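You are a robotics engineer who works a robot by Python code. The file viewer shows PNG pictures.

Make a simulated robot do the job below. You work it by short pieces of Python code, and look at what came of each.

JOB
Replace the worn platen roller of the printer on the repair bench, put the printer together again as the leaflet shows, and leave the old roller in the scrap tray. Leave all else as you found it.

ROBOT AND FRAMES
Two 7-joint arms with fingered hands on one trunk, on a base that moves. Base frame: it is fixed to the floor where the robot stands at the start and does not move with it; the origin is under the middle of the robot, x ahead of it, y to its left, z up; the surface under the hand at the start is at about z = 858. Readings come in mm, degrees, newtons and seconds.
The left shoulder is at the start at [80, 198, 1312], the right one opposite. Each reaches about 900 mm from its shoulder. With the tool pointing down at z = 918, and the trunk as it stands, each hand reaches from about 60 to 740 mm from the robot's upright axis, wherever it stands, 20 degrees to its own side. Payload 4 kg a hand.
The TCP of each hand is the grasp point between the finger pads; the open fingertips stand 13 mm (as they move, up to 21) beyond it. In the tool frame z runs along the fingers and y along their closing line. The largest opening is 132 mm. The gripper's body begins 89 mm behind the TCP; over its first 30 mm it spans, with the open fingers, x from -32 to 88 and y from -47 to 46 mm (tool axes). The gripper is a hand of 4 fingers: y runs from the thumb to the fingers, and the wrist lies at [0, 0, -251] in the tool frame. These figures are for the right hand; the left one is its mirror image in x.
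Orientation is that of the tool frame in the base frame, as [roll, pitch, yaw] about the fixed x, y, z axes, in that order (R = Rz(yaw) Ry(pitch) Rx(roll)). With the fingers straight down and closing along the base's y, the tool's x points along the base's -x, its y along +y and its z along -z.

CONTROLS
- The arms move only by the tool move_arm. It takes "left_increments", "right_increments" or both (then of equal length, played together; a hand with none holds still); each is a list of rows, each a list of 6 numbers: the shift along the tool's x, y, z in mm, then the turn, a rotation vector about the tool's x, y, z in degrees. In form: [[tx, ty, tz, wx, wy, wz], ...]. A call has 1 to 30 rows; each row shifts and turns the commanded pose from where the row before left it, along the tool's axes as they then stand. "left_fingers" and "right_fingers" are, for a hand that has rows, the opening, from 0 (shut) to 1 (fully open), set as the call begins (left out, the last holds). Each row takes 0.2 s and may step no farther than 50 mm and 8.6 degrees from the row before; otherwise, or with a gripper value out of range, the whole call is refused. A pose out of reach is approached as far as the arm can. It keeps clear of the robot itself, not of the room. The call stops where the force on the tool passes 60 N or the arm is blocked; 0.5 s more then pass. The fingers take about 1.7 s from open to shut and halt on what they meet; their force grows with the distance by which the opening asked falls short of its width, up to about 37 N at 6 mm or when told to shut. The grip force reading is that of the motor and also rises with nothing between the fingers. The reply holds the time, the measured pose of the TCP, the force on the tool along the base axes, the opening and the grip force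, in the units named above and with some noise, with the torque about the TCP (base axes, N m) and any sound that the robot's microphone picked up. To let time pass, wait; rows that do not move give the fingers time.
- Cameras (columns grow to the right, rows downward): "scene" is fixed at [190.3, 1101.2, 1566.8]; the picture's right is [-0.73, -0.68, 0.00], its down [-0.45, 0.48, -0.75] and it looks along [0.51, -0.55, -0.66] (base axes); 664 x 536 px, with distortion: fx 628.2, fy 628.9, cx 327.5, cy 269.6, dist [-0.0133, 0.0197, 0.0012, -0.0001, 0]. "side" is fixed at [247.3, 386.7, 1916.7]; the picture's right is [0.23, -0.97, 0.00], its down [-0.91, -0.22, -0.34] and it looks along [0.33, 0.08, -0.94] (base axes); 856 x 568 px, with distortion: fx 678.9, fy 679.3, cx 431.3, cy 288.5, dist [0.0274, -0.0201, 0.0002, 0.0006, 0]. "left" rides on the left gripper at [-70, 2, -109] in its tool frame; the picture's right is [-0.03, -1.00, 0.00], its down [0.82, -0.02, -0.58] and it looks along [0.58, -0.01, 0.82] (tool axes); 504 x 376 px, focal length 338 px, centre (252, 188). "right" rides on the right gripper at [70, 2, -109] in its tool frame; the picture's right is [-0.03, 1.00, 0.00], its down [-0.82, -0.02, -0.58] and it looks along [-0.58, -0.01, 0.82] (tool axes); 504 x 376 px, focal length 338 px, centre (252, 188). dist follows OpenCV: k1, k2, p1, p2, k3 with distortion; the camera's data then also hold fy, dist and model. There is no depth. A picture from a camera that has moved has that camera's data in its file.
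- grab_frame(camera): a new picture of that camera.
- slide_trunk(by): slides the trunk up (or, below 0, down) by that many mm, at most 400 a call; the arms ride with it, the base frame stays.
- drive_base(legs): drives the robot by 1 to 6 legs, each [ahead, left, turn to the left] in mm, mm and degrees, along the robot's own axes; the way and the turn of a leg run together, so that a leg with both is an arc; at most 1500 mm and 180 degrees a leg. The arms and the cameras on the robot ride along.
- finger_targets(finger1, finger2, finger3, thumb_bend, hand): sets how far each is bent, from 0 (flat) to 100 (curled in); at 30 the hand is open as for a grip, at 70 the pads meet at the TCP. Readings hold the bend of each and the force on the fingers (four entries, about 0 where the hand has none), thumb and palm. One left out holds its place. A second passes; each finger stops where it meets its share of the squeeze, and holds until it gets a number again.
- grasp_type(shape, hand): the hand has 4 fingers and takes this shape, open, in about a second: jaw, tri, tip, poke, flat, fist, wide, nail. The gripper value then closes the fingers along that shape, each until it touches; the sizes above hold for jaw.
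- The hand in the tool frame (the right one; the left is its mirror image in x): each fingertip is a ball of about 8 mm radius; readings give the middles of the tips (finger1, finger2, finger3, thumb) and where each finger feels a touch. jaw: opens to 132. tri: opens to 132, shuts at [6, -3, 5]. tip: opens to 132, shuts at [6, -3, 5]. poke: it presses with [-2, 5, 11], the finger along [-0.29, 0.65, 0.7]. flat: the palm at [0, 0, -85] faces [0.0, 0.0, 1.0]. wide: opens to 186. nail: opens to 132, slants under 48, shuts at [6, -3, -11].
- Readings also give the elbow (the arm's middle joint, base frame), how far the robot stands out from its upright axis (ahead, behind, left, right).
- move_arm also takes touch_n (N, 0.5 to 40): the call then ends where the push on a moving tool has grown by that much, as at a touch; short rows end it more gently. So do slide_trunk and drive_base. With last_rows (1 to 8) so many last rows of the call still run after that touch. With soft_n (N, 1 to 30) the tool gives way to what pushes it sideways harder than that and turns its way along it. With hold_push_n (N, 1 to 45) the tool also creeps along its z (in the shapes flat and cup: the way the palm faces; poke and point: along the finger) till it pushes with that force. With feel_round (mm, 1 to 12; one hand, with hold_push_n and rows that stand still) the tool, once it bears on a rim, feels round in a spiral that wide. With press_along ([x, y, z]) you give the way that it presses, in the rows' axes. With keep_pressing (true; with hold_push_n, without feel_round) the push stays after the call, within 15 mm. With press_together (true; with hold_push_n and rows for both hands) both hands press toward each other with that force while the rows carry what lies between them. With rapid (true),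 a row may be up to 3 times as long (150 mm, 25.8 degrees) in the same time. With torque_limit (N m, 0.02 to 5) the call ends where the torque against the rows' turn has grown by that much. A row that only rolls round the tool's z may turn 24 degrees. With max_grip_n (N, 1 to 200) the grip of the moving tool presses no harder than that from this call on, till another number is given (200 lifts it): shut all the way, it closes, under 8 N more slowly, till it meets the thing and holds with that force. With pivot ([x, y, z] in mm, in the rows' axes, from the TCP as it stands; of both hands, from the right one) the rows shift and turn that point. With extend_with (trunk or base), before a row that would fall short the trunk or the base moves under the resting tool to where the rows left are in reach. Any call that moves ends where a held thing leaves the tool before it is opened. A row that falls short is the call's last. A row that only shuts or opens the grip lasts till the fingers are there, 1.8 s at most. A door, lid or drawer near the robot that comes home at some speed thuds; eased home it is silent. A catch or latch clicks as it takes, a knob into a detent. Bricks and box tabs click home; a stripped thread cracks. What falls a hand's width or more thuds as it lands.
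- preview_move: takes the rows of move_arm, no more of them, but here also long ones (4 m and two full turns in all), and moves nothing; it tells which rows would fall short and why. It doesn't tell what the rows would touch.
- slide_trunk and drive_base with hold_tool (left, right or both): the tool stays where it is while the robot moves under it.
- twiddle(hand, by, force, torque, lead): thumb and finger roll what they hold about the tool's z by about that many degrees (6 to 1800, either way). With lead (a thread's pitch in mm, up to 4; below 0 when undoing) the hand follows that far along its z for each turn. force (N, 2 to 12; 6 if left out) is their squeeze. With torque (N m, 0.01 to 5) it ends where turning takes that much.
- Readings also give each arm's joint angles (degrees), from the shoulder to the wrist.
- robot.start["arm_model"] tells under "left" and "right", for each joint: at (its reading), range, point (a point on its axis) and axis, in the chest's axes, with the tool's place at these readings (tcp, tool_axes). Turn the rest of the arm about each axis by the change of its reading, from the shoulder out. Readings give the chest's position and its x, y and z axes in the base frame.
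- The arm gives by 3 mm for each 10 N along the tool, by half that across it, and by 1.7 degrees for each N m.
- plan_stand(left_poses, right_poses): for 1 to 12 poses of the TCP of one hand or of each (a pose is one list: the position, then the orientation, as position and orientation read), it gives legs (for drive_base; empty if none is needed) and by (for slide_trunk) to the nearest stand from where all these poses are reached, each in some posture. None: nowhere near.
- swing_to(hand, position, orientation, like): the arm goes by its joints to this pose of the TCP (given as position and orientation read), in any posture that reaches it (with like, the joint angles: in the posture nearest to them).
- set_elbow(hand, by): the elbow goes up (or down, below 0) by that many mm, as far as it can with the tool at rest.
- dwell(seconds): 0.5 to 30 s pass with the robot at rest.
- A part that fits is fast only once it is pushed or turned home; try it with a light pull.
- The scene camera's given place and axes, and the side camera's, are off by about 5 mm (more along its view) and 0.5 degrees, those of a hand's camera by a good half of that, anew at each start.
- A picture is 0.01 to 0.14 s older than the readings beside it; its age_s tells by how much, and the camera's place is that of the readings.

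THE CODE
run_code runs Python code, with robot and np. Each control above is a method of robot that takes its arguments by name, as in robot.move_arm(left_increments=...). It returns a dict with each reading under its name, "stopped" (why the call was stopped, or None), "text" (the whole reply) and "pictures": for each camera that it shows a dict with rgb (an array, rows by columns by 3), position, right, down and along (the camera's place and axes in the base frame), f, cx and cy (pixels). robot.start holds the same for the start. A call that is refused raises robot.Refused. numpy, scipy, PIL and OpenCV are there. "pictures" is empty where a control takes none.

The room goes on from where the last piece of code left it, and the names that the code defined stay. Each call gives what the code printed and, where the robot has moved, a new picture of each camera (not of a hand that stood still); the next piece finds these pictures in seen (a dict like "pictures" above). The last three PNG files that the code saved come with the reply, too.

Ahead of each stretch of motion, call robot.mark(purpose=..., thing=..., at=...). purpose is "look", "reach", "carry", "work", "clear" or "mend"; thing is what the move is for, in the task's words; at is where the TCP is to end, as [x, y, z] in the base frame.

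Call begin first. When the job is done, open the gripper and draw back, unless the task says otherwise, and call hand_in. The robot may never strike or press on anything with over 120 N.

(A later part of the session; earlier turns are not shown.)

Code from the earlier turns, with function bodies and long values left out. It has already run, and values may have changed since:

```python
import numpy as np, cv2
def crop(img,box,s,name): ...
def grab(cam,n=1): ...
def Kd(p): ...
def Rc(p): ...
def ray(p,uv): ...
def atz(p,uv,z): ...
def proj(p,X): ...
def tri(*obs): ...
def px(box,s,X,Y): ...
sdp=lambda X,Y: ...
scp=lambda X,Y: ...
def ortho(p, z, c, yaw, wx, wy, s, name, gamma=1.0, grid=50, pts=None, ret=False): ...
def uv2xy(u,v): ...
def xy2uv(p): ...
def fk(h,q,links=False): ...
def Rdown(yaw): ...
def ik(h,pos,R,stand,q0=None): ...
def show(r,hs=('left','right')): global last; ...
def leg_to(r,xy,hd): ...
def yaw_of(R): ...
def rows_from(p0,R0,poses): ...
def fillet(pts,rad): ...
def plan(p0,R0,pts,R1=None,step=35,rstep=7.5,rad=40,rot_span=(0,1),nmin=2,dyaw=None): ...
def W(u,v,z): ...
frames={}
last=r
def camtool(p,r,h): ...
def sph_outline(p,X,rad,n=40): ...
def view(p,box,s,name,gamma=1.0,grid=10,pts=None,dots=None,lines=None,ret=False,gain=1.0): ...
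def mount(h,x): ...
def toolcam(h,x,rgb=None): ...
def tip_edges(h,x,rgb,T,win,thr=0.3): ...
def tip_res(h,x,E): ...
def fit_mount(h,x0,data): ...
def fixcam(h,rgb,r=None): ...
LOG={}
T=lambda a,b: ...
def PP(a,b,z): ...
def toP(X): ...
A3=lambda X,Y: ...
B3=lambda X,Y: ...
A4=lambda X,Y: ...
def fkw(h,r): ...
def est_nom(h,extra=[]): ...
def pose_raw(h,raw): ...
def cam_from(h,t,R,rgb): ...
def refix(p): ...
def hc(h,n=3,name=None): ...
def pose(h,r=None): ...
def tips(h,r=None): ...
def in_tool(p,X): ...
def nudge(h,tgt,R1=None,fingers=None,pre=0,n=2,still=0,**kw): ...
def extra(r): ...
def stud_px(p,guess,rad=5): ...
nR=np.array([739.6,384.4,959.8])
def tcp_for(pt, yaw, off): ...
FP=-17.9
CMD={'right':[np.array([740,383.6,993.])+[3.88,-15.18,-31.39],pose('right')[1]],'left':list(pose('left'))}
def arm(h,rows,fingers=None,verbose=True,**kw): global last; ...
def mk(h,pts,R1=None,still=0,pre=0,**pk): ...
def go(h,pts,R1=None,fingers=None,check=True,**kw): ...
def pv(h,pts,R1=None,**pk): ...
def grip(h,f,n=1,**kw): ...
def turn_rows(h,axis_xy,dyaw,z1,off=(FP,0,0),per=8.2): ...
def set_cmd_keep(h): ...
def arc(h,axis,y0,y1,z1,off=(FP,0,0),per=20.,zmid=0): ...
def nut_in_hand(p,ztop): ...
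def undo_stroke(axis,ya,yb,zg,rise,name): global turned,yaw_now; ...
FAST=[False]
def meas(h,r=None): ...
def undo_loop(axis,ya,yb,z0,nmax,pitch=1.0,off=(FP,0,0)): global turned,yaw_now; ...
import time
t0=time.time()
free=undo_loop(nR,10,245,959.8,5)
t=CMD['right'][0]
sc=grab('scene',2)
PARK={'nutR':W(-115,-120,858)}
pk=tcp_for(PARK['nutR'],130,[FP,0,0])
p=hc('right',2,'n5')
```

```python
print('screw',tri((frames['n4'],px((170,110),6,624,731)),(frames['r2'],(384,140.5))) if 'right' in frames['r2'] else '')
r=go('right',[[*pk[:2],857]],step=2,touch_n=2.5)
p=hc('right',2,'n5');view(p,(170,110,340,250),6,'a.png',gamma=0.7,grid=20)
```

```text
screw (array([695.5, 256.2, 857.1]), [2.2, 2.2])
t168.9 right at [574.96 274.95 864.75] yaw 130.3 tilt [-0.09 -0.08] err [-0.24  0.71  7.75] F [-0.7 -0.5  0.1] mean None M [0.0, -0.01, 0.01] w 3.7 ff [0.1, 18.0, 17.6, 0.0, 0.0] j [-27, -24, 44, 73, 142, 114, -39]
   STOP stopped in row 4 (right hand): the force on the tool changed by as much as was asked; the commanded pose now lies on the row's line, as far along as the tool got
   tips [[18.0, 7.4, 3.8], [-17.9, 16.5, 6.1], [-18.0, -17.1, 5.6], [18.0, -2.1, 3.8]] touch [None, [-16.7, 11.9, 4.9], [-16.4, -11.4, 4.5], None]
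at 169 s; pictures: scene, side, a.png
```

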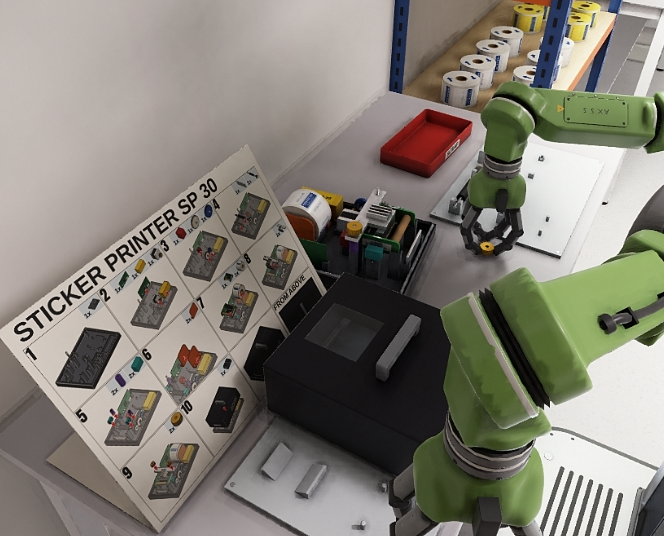

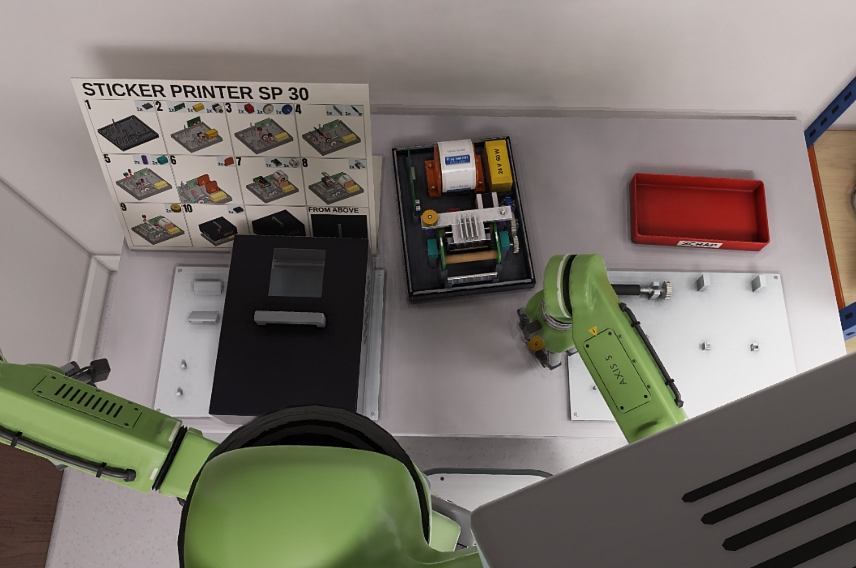

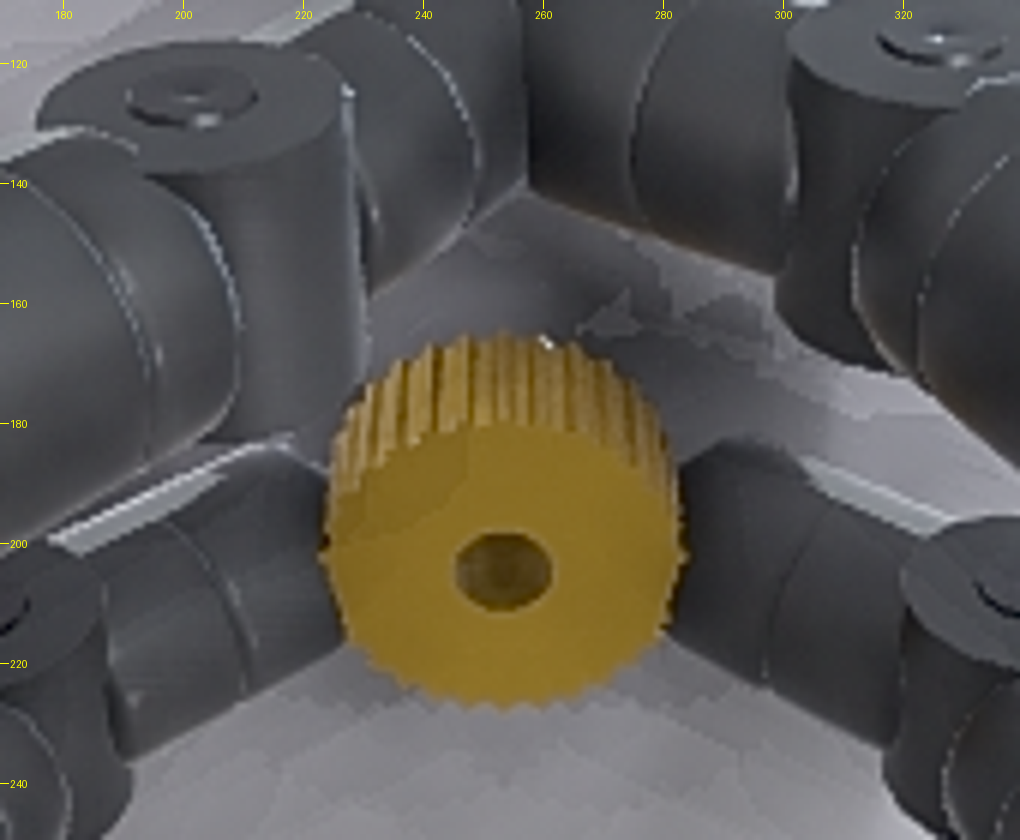

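```python
LOG['nutR_park']=(CMD['right'][0].copy(),130.3)
NP=18.2
nL=np.array([700.1,493.1,959.6])
robot.mark(purpose='clear',thing='right thumb nut',at=[*pk[:2],900])
r=arm('right',[[0,0,-0.5,0,0,0],[0,0,-0.5,0,0,0],[0]*6],0.24,max_grip_n=200)
frames['nutR_down']=hc('right',2)
tl=tcp_for([*nL[:2],985],-25,[NP,0,0])
robot.mark(purpose='reach',thing='left thumb nut',at=[*tl[:2],962.5])
t=CMD['right'][0]
r=go('right',[t+[0,0,60],[*(0.6*t[:2]+0.4*tl[:2]),1000],[*tl[:2],1003],tl],Rdown(-25),dyaw=-155.3,rad=45,step=30,rstep=8.4,rot_span=(0.06,0.97))
p=hc('right',3,'n6');view(p,(150,20,380,220),5,'a.png',gamma=0.7,grid=20,pts=proj(p,[nL,nR]))
view(frames['nutR_down'],(170,110,340,250),5,'b.png',gamma=0.7,grid=20)
```

```text
t170.2 right at [575.24 273.29 866.72] yaw 130.3 tilt [-0.06 -0.  ] err [ 0.27 -1.66  0.97] F [-0.4  0.8 -0.3] mean None M [0.02, 0.01, 0.02] w 30.9 ff [0.1, 0.0, 0.1, 0.0, 0.1] j [-27, -24, 45, 73, 142, 115, -39]
t176.3 right at [717.17 483.84 986.16] yaw -25.3 tilt [ 0.34 -0.  ] err [ 0.58 -1.56  1.16] F [-0.8  0.3  0.2] mean None M [-0.04, -0.01, 0.01] w 30.9 ff [0.0, 0.0, 0.0, 0.1, 0.0] j [-34, 44, 6, 48, 139, 121, 120]
at 176 s; pictures: scene, right, side, a.png, b.png
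```

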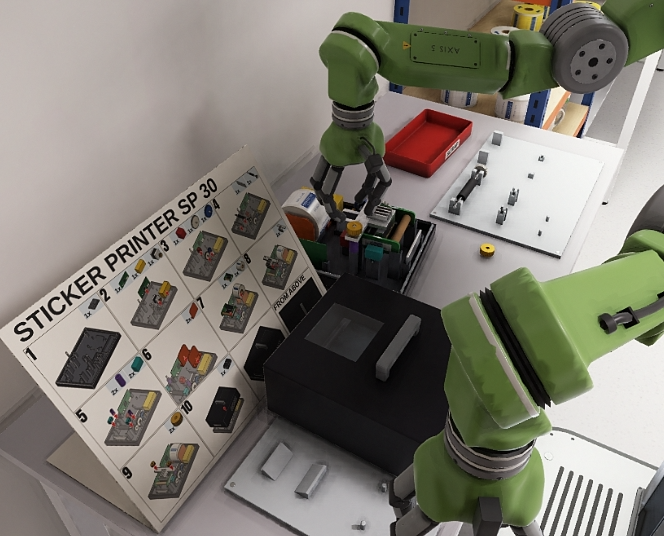

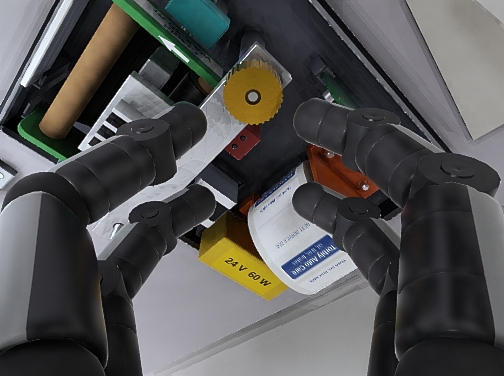

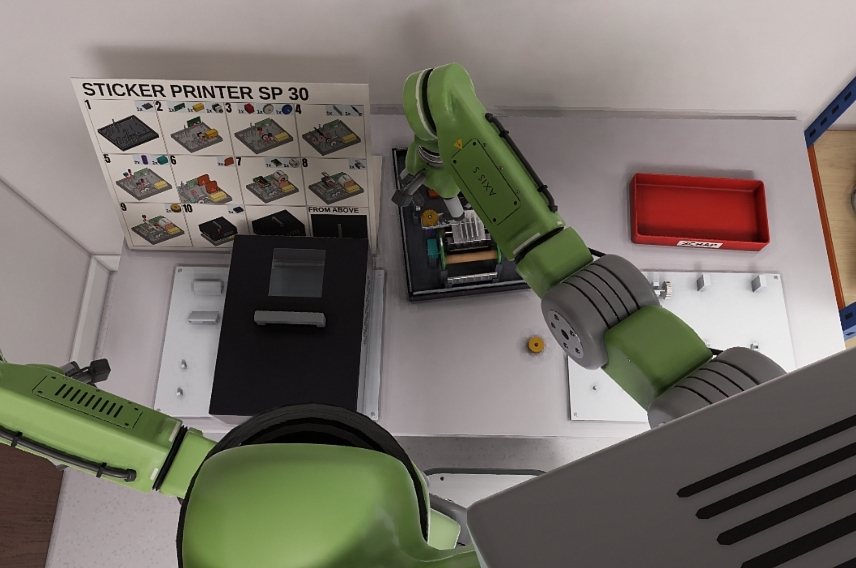

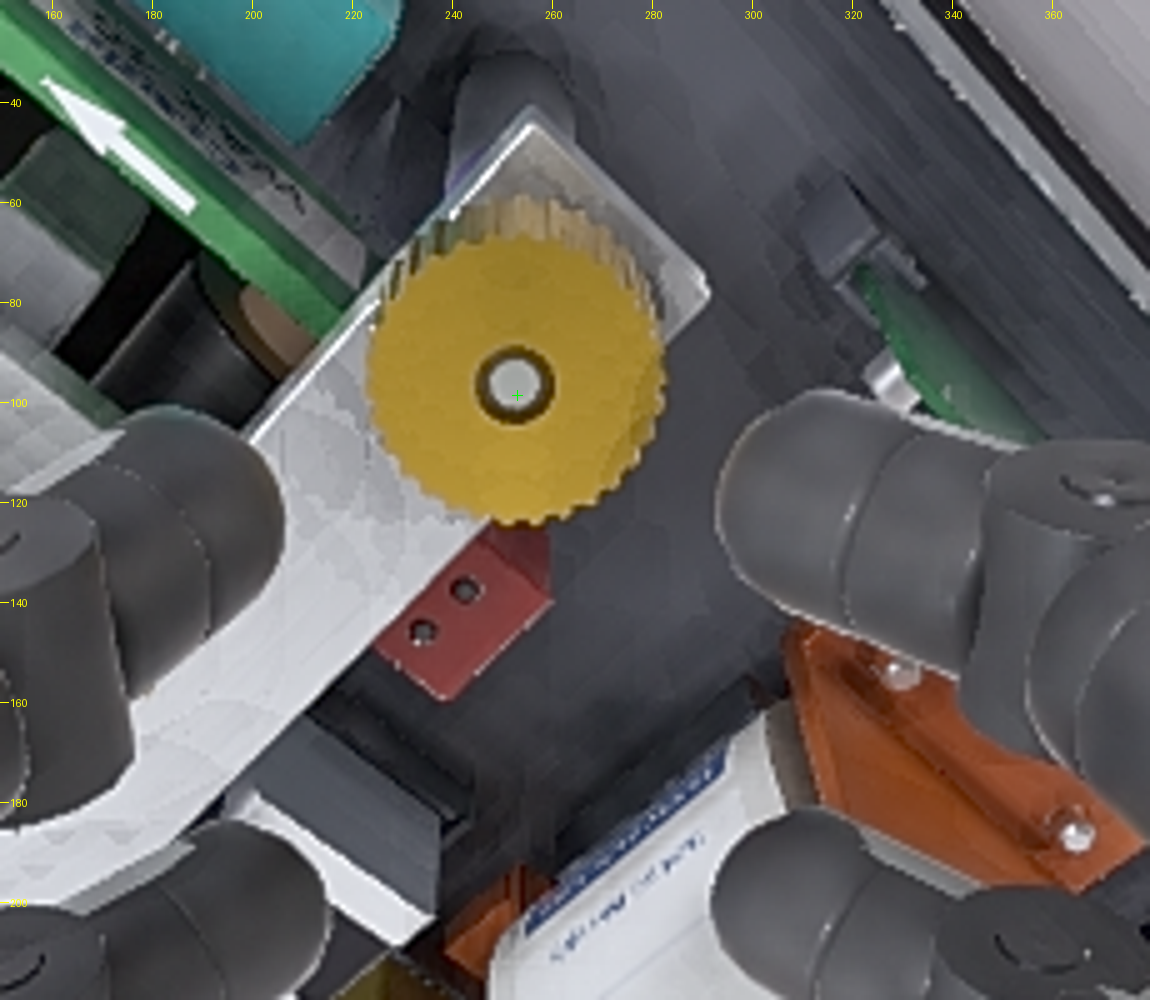

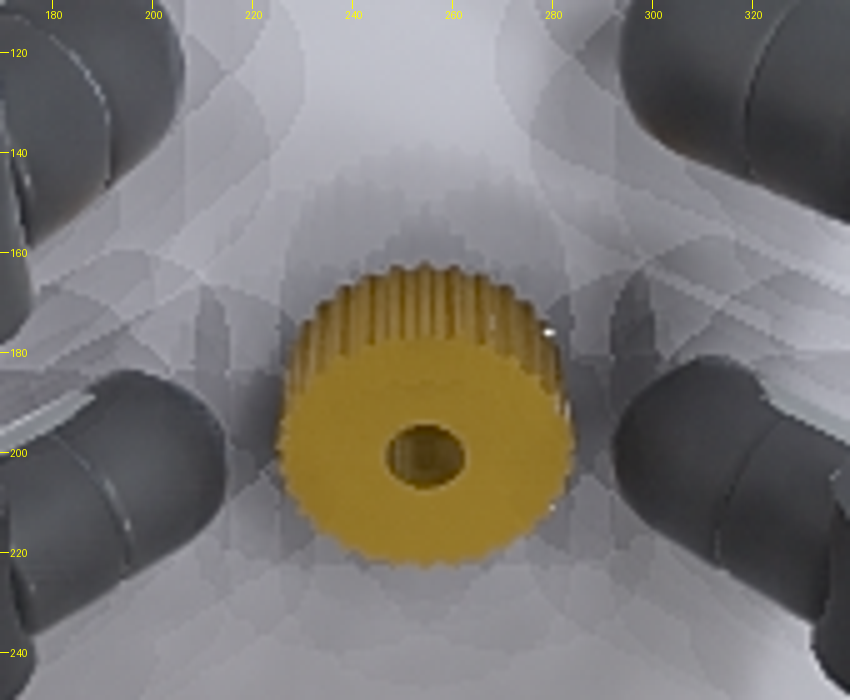

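```python
p=frames['n6'];o6=(p,px((150,20),5,515,385))
print(atz(*o6,959.6),tri(o6,A3(815,1054),A4(694,1133),(frames['r9'],stud_px(frames['r9'],proj(frames['r9'],nL),5))))
nL=np.r_[0.5*(atz(*o6,959.6)[:2]+nL[:2]),959.6];print(nL)
OFFN=(NP,0,0)
r=go('right',[tcp_for([*nL[:2],962.8],-25,OFFN)],Rdown(-25),step=8,fingers=0.22)
p=hc('right',1,'n7');g=stud_px(p,proj(p,nL),8);X=atz(p,stud_px(p,g,7),nL[2]);d=in_tool(p,X);print('nut in tool',d)
if np.hypot(d[0]-NP,d[1])<2.2:
    robot.mark(purpose='work',thing='left thumb nut',at=tcp_for([*nL[:2],964],210,OFFN).tolist())
    FAST[0]=True
    r=grip('right',0.0,max_grip_n=28)
    r=arm('right',arc('right',nL,-25,210,964.5,per=12,off=OFFN)+[[0]*6]*2,rapid=True,torque_limit=1.0)
    yaw_now=210;turned=235;FAST[0]=False
p=hc('right',1,'n8');view(p,(170,60,340,200),6,'a.png',gamma=0.7,grid=20,pts=proj(p,[nL]))
```

```text
[699.19 493.36 959.6 ] (array([699.9, 493.5, 959.3]), [0.6, 0.1, 0.3, 0.7])
[699.64 493.23 959.6 ]
t177.3 right at [716.81 484.46 964.27] yaw -25.2 tilt [ 0.28 -0.08] err [ 0.68 -1.07  1.47] F [0.2 0.6 0.4] mean None M [-0.01, 0.02, 0.04] w 28.6 ff [0.1, 0.0, 0.0, 0.0, 0.0] j [-34, 46, 3, 45, 142, 115, 124]
nut in tool [18.84  0.17  4.56]
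t178.2 right at [716.3 484.9 964.5] yaw -25.2 tilt [ 0.31 -0.04] err [-0.01 -0.37  1.33] F [ 0.   0.7 -0.2] mean [-0.14, -0.06, 0.23] M [-0.01, -0.02, 0.01] w 16.4 ff [0.7, 0.1, 0.0, 0.0, 0.6] j [-34, 45, 3, 46, 142, 115, 124]
   tips [[17.6, 20.6, 5.8], [-17.7, 11.6, 5.0], [-18.7, -12.0, 6.3], [17.6, -19.0, 4.9]] touch [[18.3, 13.1, 6.0], None, None, [17.9, -11.6, 4.4]]
t183.3 right at [680.4 481.7 963.9] yaw -149.8 tilt [-0.88 -0.28] err [-3.48 -2.43 -0.6 ] F [-9.5 -3.7  0.6] mean [-9.28, -4.4, 0.07] M [-0.03, 0.04, -0.02] w 13.7 ff [26.2, 0.0, 0.1, 0.1, 26.8] j [-36, 30, 30, 33, 142, 115, -109]
   tips [[17.2, 16.9, 4.3], [-17.4, 4.8, 4.6], [-17.7, -5.5, 3.6], [18.2, -16.2, 4.1]] touch [[19.9, 12.4, 3.4], None, None, [19.1, -11.4, 3.9]]
at 183 s; pictures: scene, right, side, a.png
```

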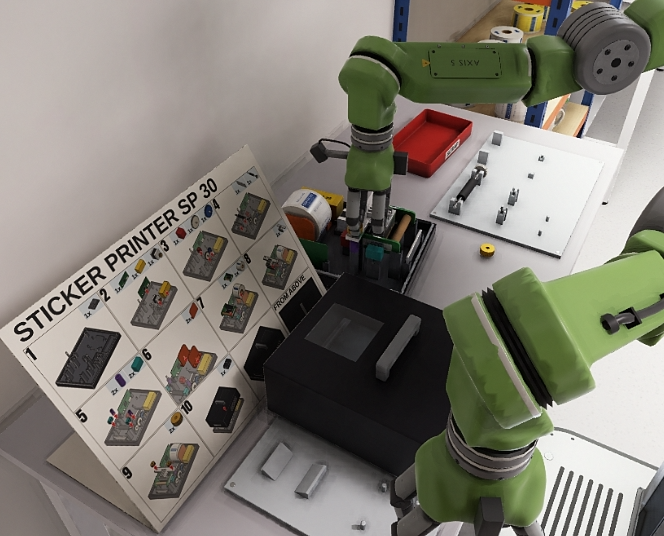

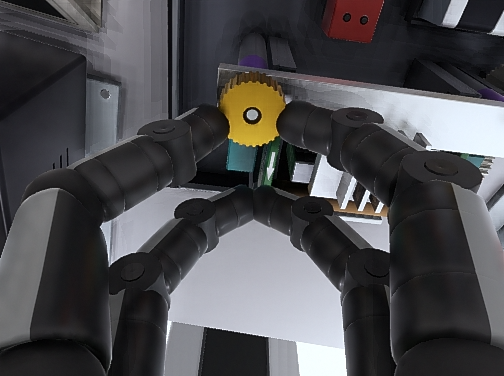

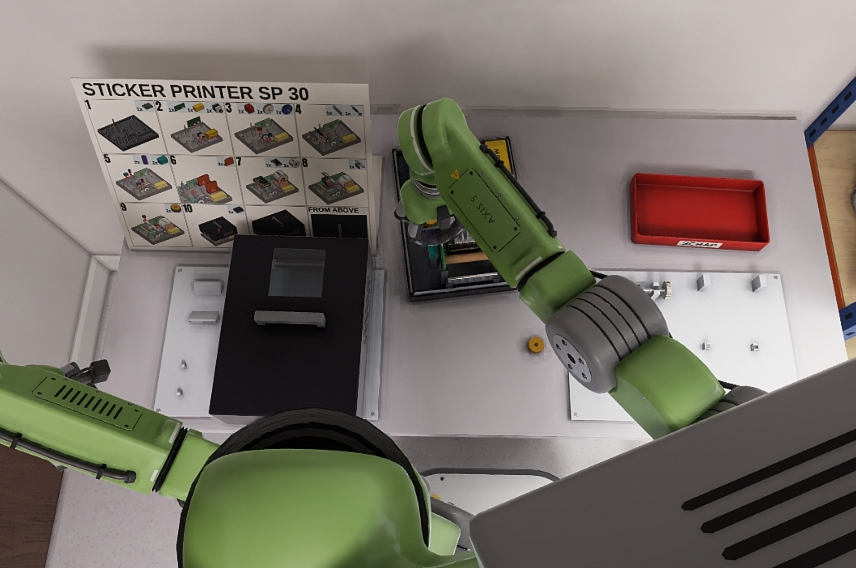

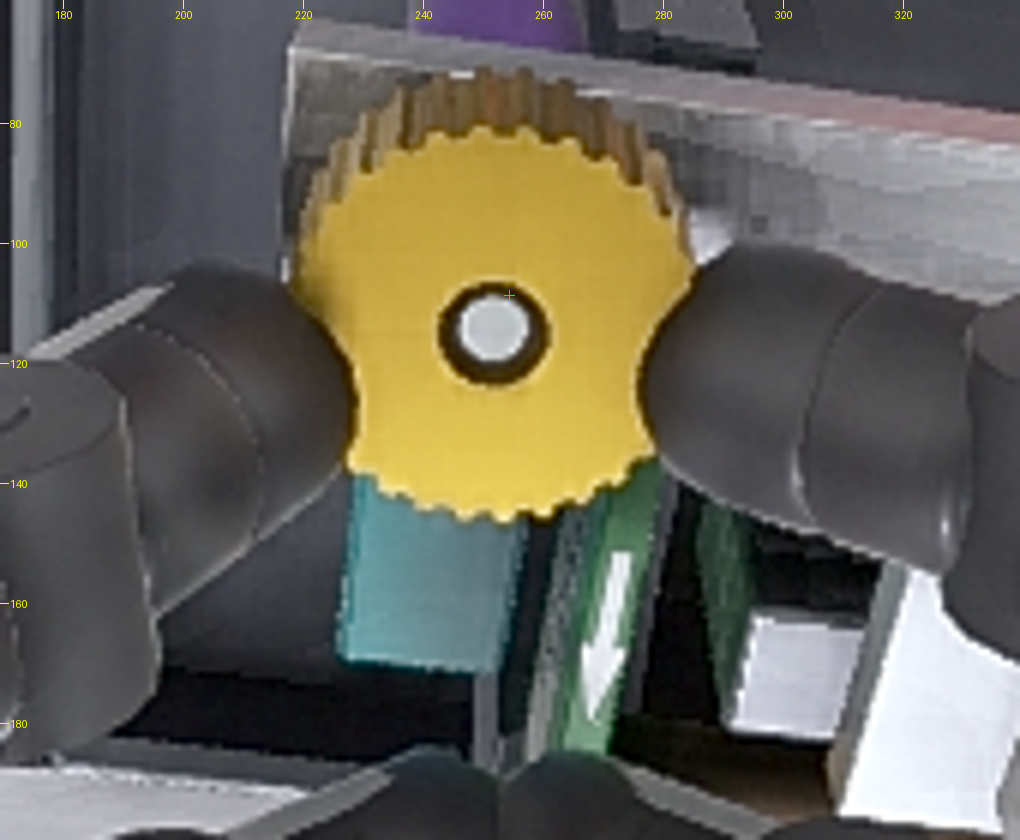

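```python
def close_wait(h,idx,force=20,need=None,tries=3):
    need=need or 0.7*min(force,33)
    r=grip(h,0.0,max_grip_n=force,verbose=False)
    for i in range(tries):
        if min(r[h+'_finger forces'][k] for k in idx)>=need: break
        r=arm(h,[[0]*6]*2,verbose=False)
    return r
def undo_loop(axis,ya,yb,z0,nmax,pitch=1.0,off=(FP,0,0),dz=0):
    global yaw_now,turned
    FAST[0]=True;free=False;idx=(1,2) if off[0]<0 else (0,4)
    for i in range(nmax):
        zt=z0+pitch*turned/360;zg=max(z0+2.6,zt+1.0)+dz
        r=arm('right',[[0]*6]*2+arc('right',axis,yaw_now,ya,zg,per=23,zmid=1.0,off=off),0.22,rapid=True,verbose=False);yaw_now=ya
        if r['stopped']: print(r['stopped']);break
        r=close_wait('right',idx);z1=r['right_position'][2];ff=r['right_finger forces']
        if min(ff[k] for k in idx)<8: print('bad grip',ff);break
        r=arm('right',arc('right',axis,ya,yb,zg+pitch*(yb-ya)/360+2.0,per=16,off=off)+[[0]*6]*3,rapid=True,torque_limit=1.0,verbose=False)
        yaw_now=yb;turned+=yb-ya;Fm=r.get('right_mean force',r['right_wrist_force'])
        print(r['clock'],'turned',turned,'zg',round(zg,1),z1,'->',r['right_position'][2],'cmd',CMD['right'][0][2].round(1),'F',Fm,'M',r['right_moment'],'ff',r['right_finger forces'][:5],r['right_touch'],r['stopped'],[l for l in r['text'].split('\n') if 'heard' in l or 'reach' in l])
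        if r['stopped'] or np.hypot(*Fm[:2])>9: break
        if Fm[2]>-1.3 and turned>1300: free=True;break
    FAST[0]=False;return free
free=undo_loop(nL,-25,210,959.6,2,off=OFFN,dz=-0.5);print(free)
p=hc('right',1,'n9');view(p,(170,60,340,200),6,'a.png',gamma=0.7,grid=20,pts=proj(p,[nL]))
```

```text
195.2 turned 470 zg 961.7 962.1 -> 963.4 cmd 964.4 F [-4.36, -0.29, -1.71] M [0.0, 0.13, 0.02] ff [16.1, 0.0, 0.0, 0.1, 18.2] [[17.8, 12.5, 4.0], None, None, [19.2, -11.8, 3.9]] None []
205.9 turned 705 zg 961.7 963.2 -> 965.8 cmd 964.4 F [-3.96, -2.47, -0.03] M [-0.03, 0.05, -0.04] ff [19.3, 0.0, 0.0, 0.1, 19.3] [[18.5, 11.7, 4.3], None, None, [17.9, -11.6, 4.8]] None []
False
at 206 s; pictures: scene, right, left, side, a.png
```

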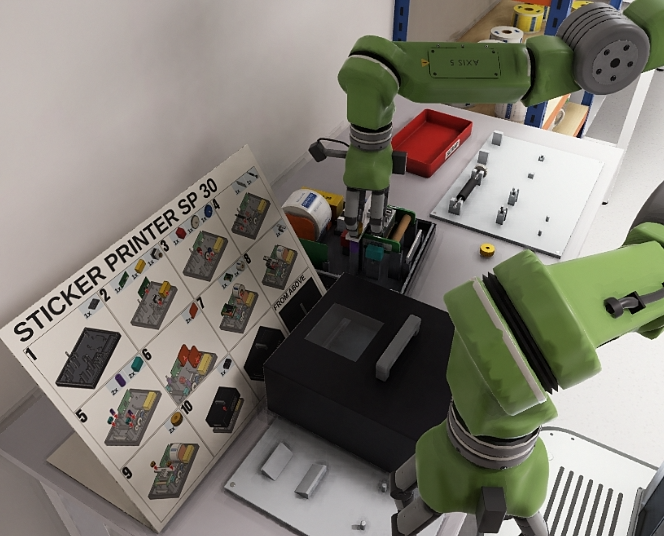

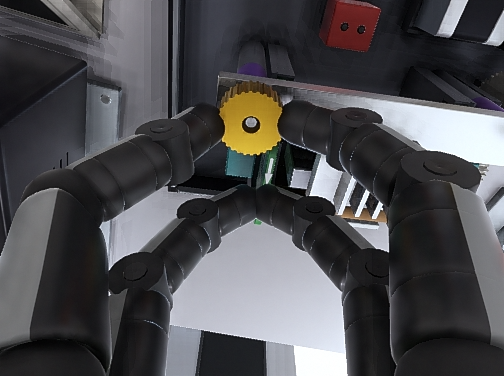

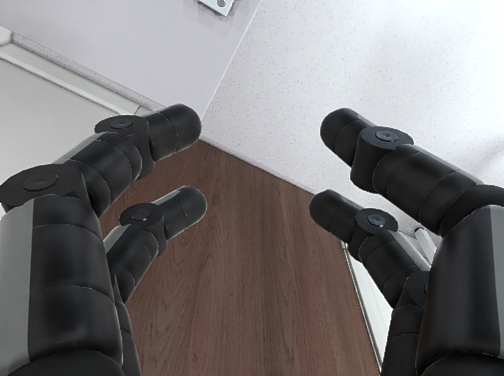

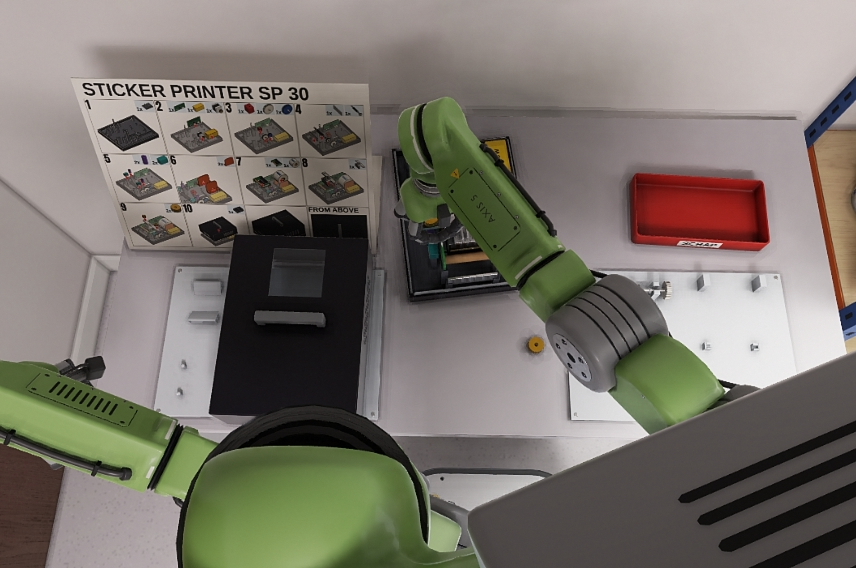

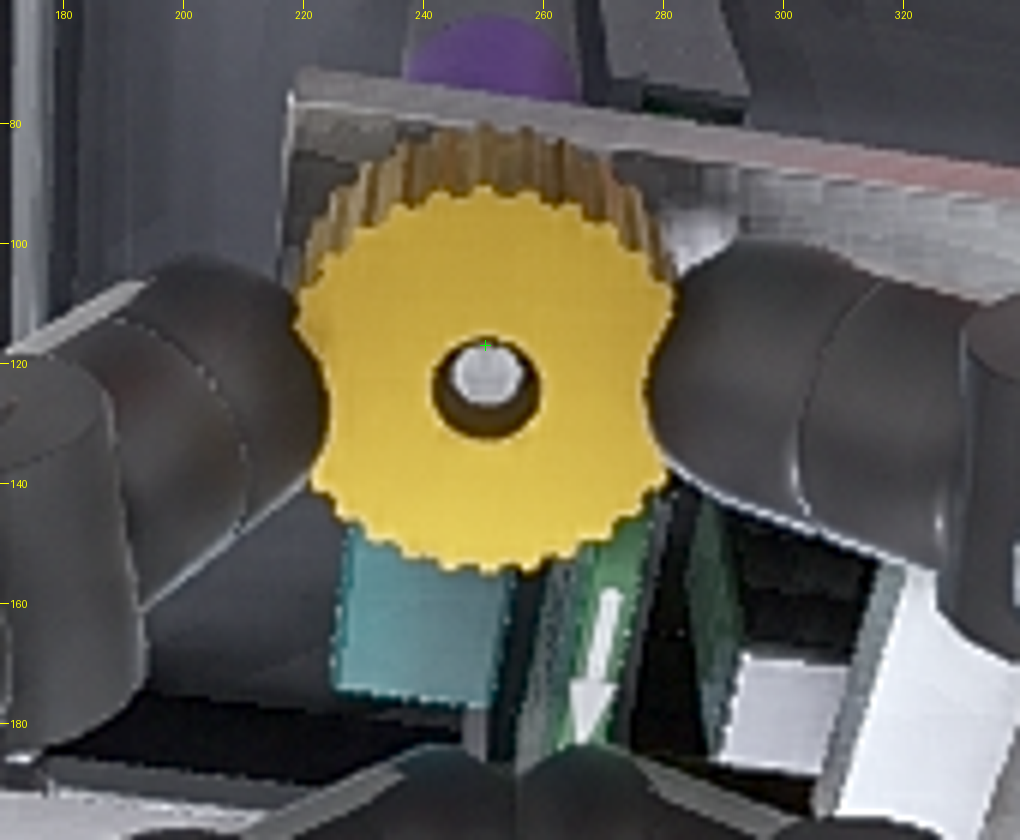

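```python
print(last['left_position'],last['left_joint angles'],last['chest position'])
free=undo_loop(nL,-25,210,959.6,3,off=OFFN,dz=-0.5);print(free)
p=hc('right',1,'n10');view(p,(170,60,340,200),6,'a.png',gamma=0.7,grid=20,pts=proj(p,[nL]))
print(last['left_position'],last['left_joint angles'],last['chest position'])
```

```text
[278.7, 848.8, 1050.0] [71.3, -19.5, 77.4, 55.1, 119.6, 148.6, 75.8] [198.4, 241.6, 1433.1]
217.3 turned 940 zg 962.1 965.2 -> 963.2 cmd 964.7 F [-1.01, -2.73, -0.14] M [-0.03, 0.01, -0.05] ff [18.8, 0.1, 0.1, 0.1, 17.0] [[19.4, 11.1, 4.3], None, None, [16.8, -12.1, 3.6]] None []
227.4 turned 1175 zg 962.7 961.3 -> 962.8 cmd 965.4 F [-0.89, -2.05, -2.84] M [-0.09, 0.14, -0.01] ff [17.9, 0.0, 0.0, 0.0, 16.4] [[19.2, 11.6, 5.5], None, None, [18.1, -12.5, 4.9]] None []
238.3 turned 1410 zg 963.4 962.1 -> 963.8 cmd 966.0 F [-3.14, -0.06, -4.35] M [-0.05, 0.11, -0.01] ff [16.6, 0.1, 0.0, 0.1, 18.0] [[20.0, 12.5, 5.5], None, None, [17.7, -12.1, 4.9]] None []
False
[277.7, 848.7, 1057.8] [71.4, -19.8, 79.2, 54.3, 118.5, 150.0, 74.6] [198.9, 241.1, 1432.2]
at 238 s; pictures: scene, left, side, a.png
```

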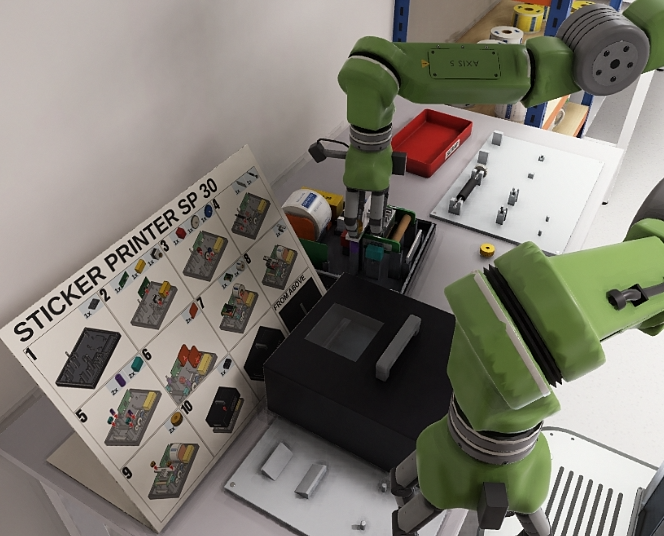

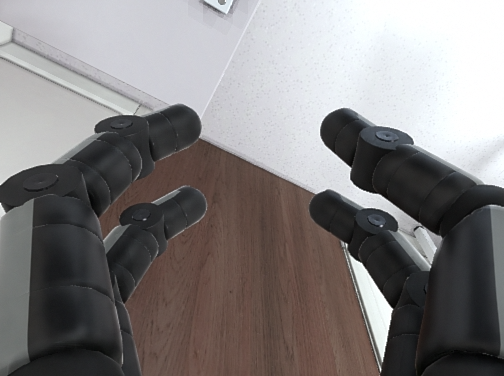

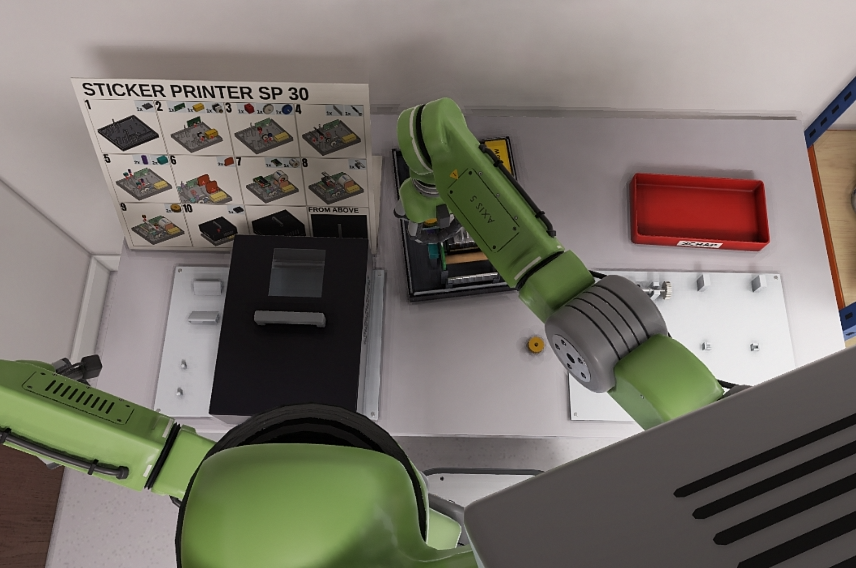

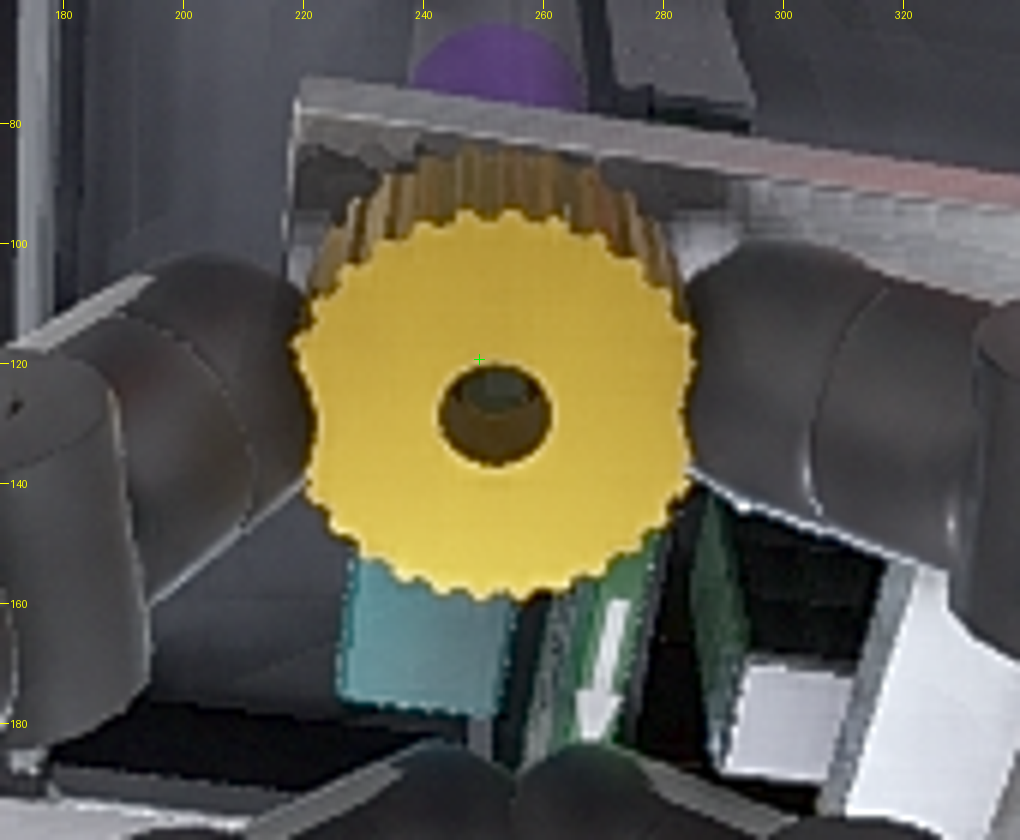

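```python
free=undo_loop(nL,-25,210,959.6,1,off=OFFN,dz=-0.5);print(free)
PARK['nutL']=W(-115,-60,858)
pk=tcp_for(PARK['nutL'],120,OFFN)
if free:
    robot.mark(purpose='carry',thing='left thumb nut',at=[*pk[:2],866])
    r=go('right',[CMD['right'][0]+[0,0,24]],step=5,touch_n=7)
p=hc('right',2,'n11');view(p,(170,40,340,200),6,'a.png',gamma=0.7,grid=20,pts=proj(p,[nL]))
```

```text
249.1 turned 1645 zg 964.0 964.0 -> 966.7 cmd 966.7 F [-3.18, -1.97, 0.58] M [0.03, 0.01, -0.04] ff [18.3, 0.0, 0.0, 0.1, 18.2] [[19.2, 12.2, 5.3], None, None, [20.1, -12.3, 5.4]] None []
True
t251.0 right at [683.4  484.18 991.81] yaw -149.8 tilt [-0.26  0.01] err [-0.48  0.05  1.14] F [-1.1  0.1 -0.6] mean None M [-0.02, -0.03, 0.03] w 12.0 ff [7.8, 0.0, 0.0, 0.1, 7.6] j [-36, 29, 34, 34, 140, 120, -112]
   tips [[17.3, 16.9, 4.6], [-18.0, 6.3, 4.6], [-18.2, -5.2, 5.5], [17.8, -18.5, 5.3]] touch [[20.1, 11.7, 5.0], None, None, [20.5, -11.6, 4.9]]
at 251 s; pictures: scene, right, left, side, a.png
```

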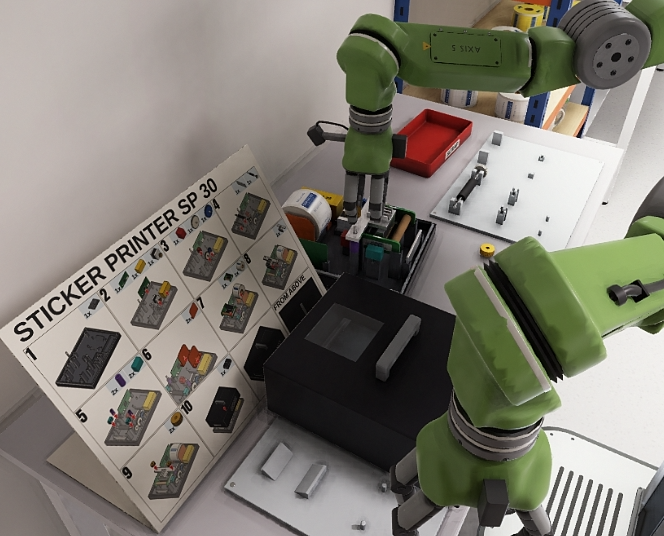

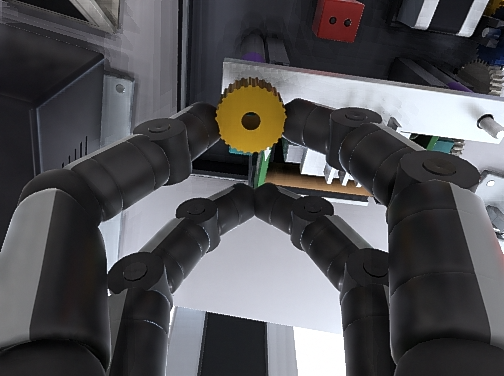

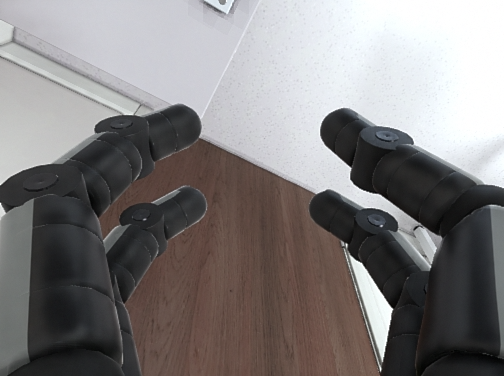

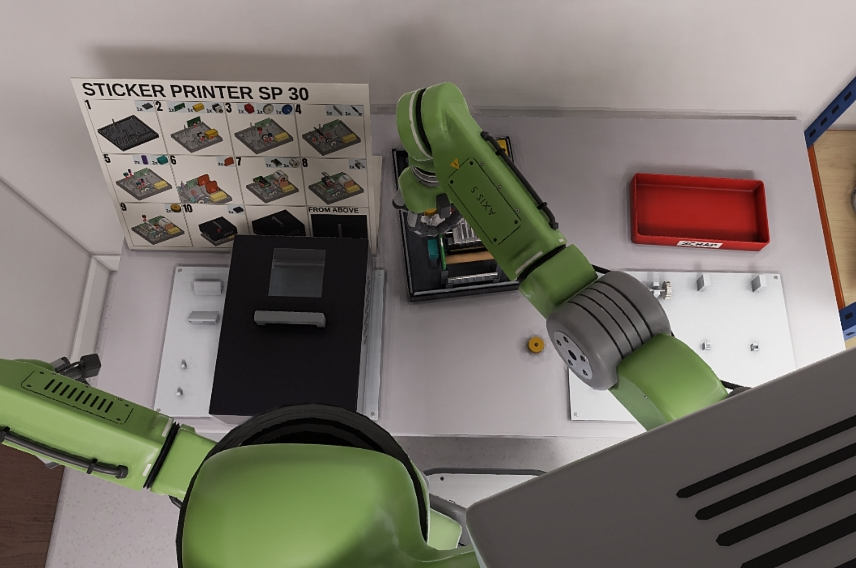

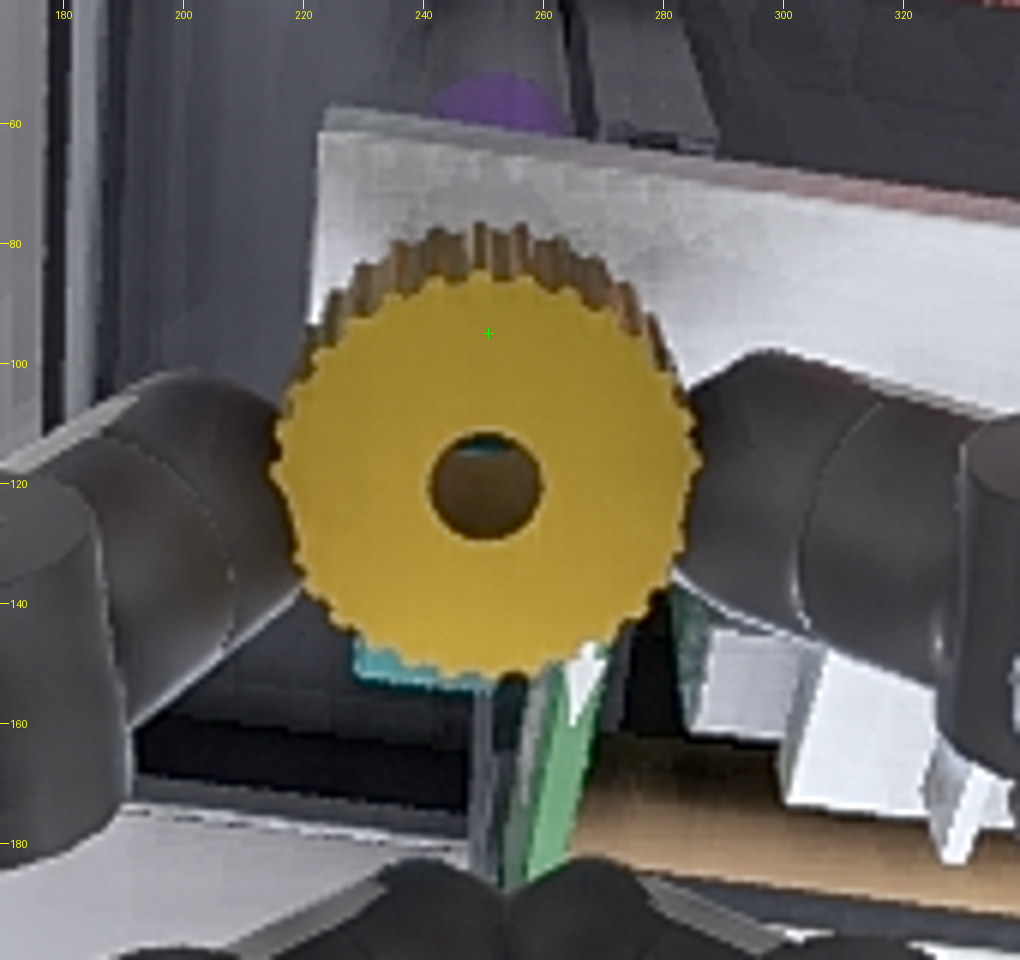

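```python
pk=tcp_for(PARK['nutL'],140,(21,0,0))
r=go('right',[[*(pk[:2]*0.7+0.3*CMD['right'][0][:2]),988],[*pk[:2],930],[*pk[:2],876]],Rdown(140),dyaw=-70,rad=50,step=26,rstep=8.3,rot_span=(0,0.9))
r=go('right',[[*pk[:2],859]],step=2.5,touch_n=2.5)
p=hc('right',2,'n12');view(p,(170,40,340,200),5,'a.png',gamma=0.7,grid=20)
for k in ['r0','r1']:
    q=frames[k]
    if 'raw' not in q: frames[k]=refix(dict(rgb=q['rgb'],raw={kk:v for kk,v in q.items() if kk!='rgb'},hand='right'))
refix(frames['r2'])
view(frames['r0'],(150,185,280,260),9,'b.png',gamma=1,grid=10)
view(frames['r2'],(60,135,190,210),9,'c.png',gamma=1,grid=10)
```

```text
t255.1 right at [535.09 359.46 876.57] yaw 140.4 tilt [-0.19 -0.1 ] err [ 0.46 -0.57  0.57] F [0. 0. 0.] mean None M [0.02, 0.01, 0.03] w 11.6 ff [8.2, 0.0, 0.0, 0.0, 7.9] j [-41, -13, 35, 74, 139, 120, -37]
   tips [[17.3, 16.9, 4.6], [-18.0, 6.3, 4.6], [-18.2, -5.2, 5.5], [18.4, -17.1, 5.4]] touch [[19.9, 11.8, 4.5], None, None, [19.9, -11.2, 4.8]]
t257.3 right at [535.2  360.22 865.83] yaw 140.2 tilt [-0.03 -0.01] err [0.58 0.19 6.83] F [-1.2  1.2 -0.3] mean None M [0.0, 0.03, 0.0] w 11.5 ff [11.0, 0.0, 0.1, 0.1, 10.7] j [-41, -12, 34, 74, 141, 117, -36]
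   STOP stopped in row 8 (right hand): the force on the tool changed by as much as was asked; the commanded pose now lies on the row's line, as far along as the tool got
   tips [[17.3, 16.9, 4.6], [-18.0, 6.3, 4.6], [-18.1, -3.1, 5.3], [18.5, -17.0, 3.8]] touch [[19.7, 11.9, 4.6], None, None, [20.7, -12.1, 5.7]]
at 257 s; pictures: scene, right, side, a.png, b.png, c.png
```

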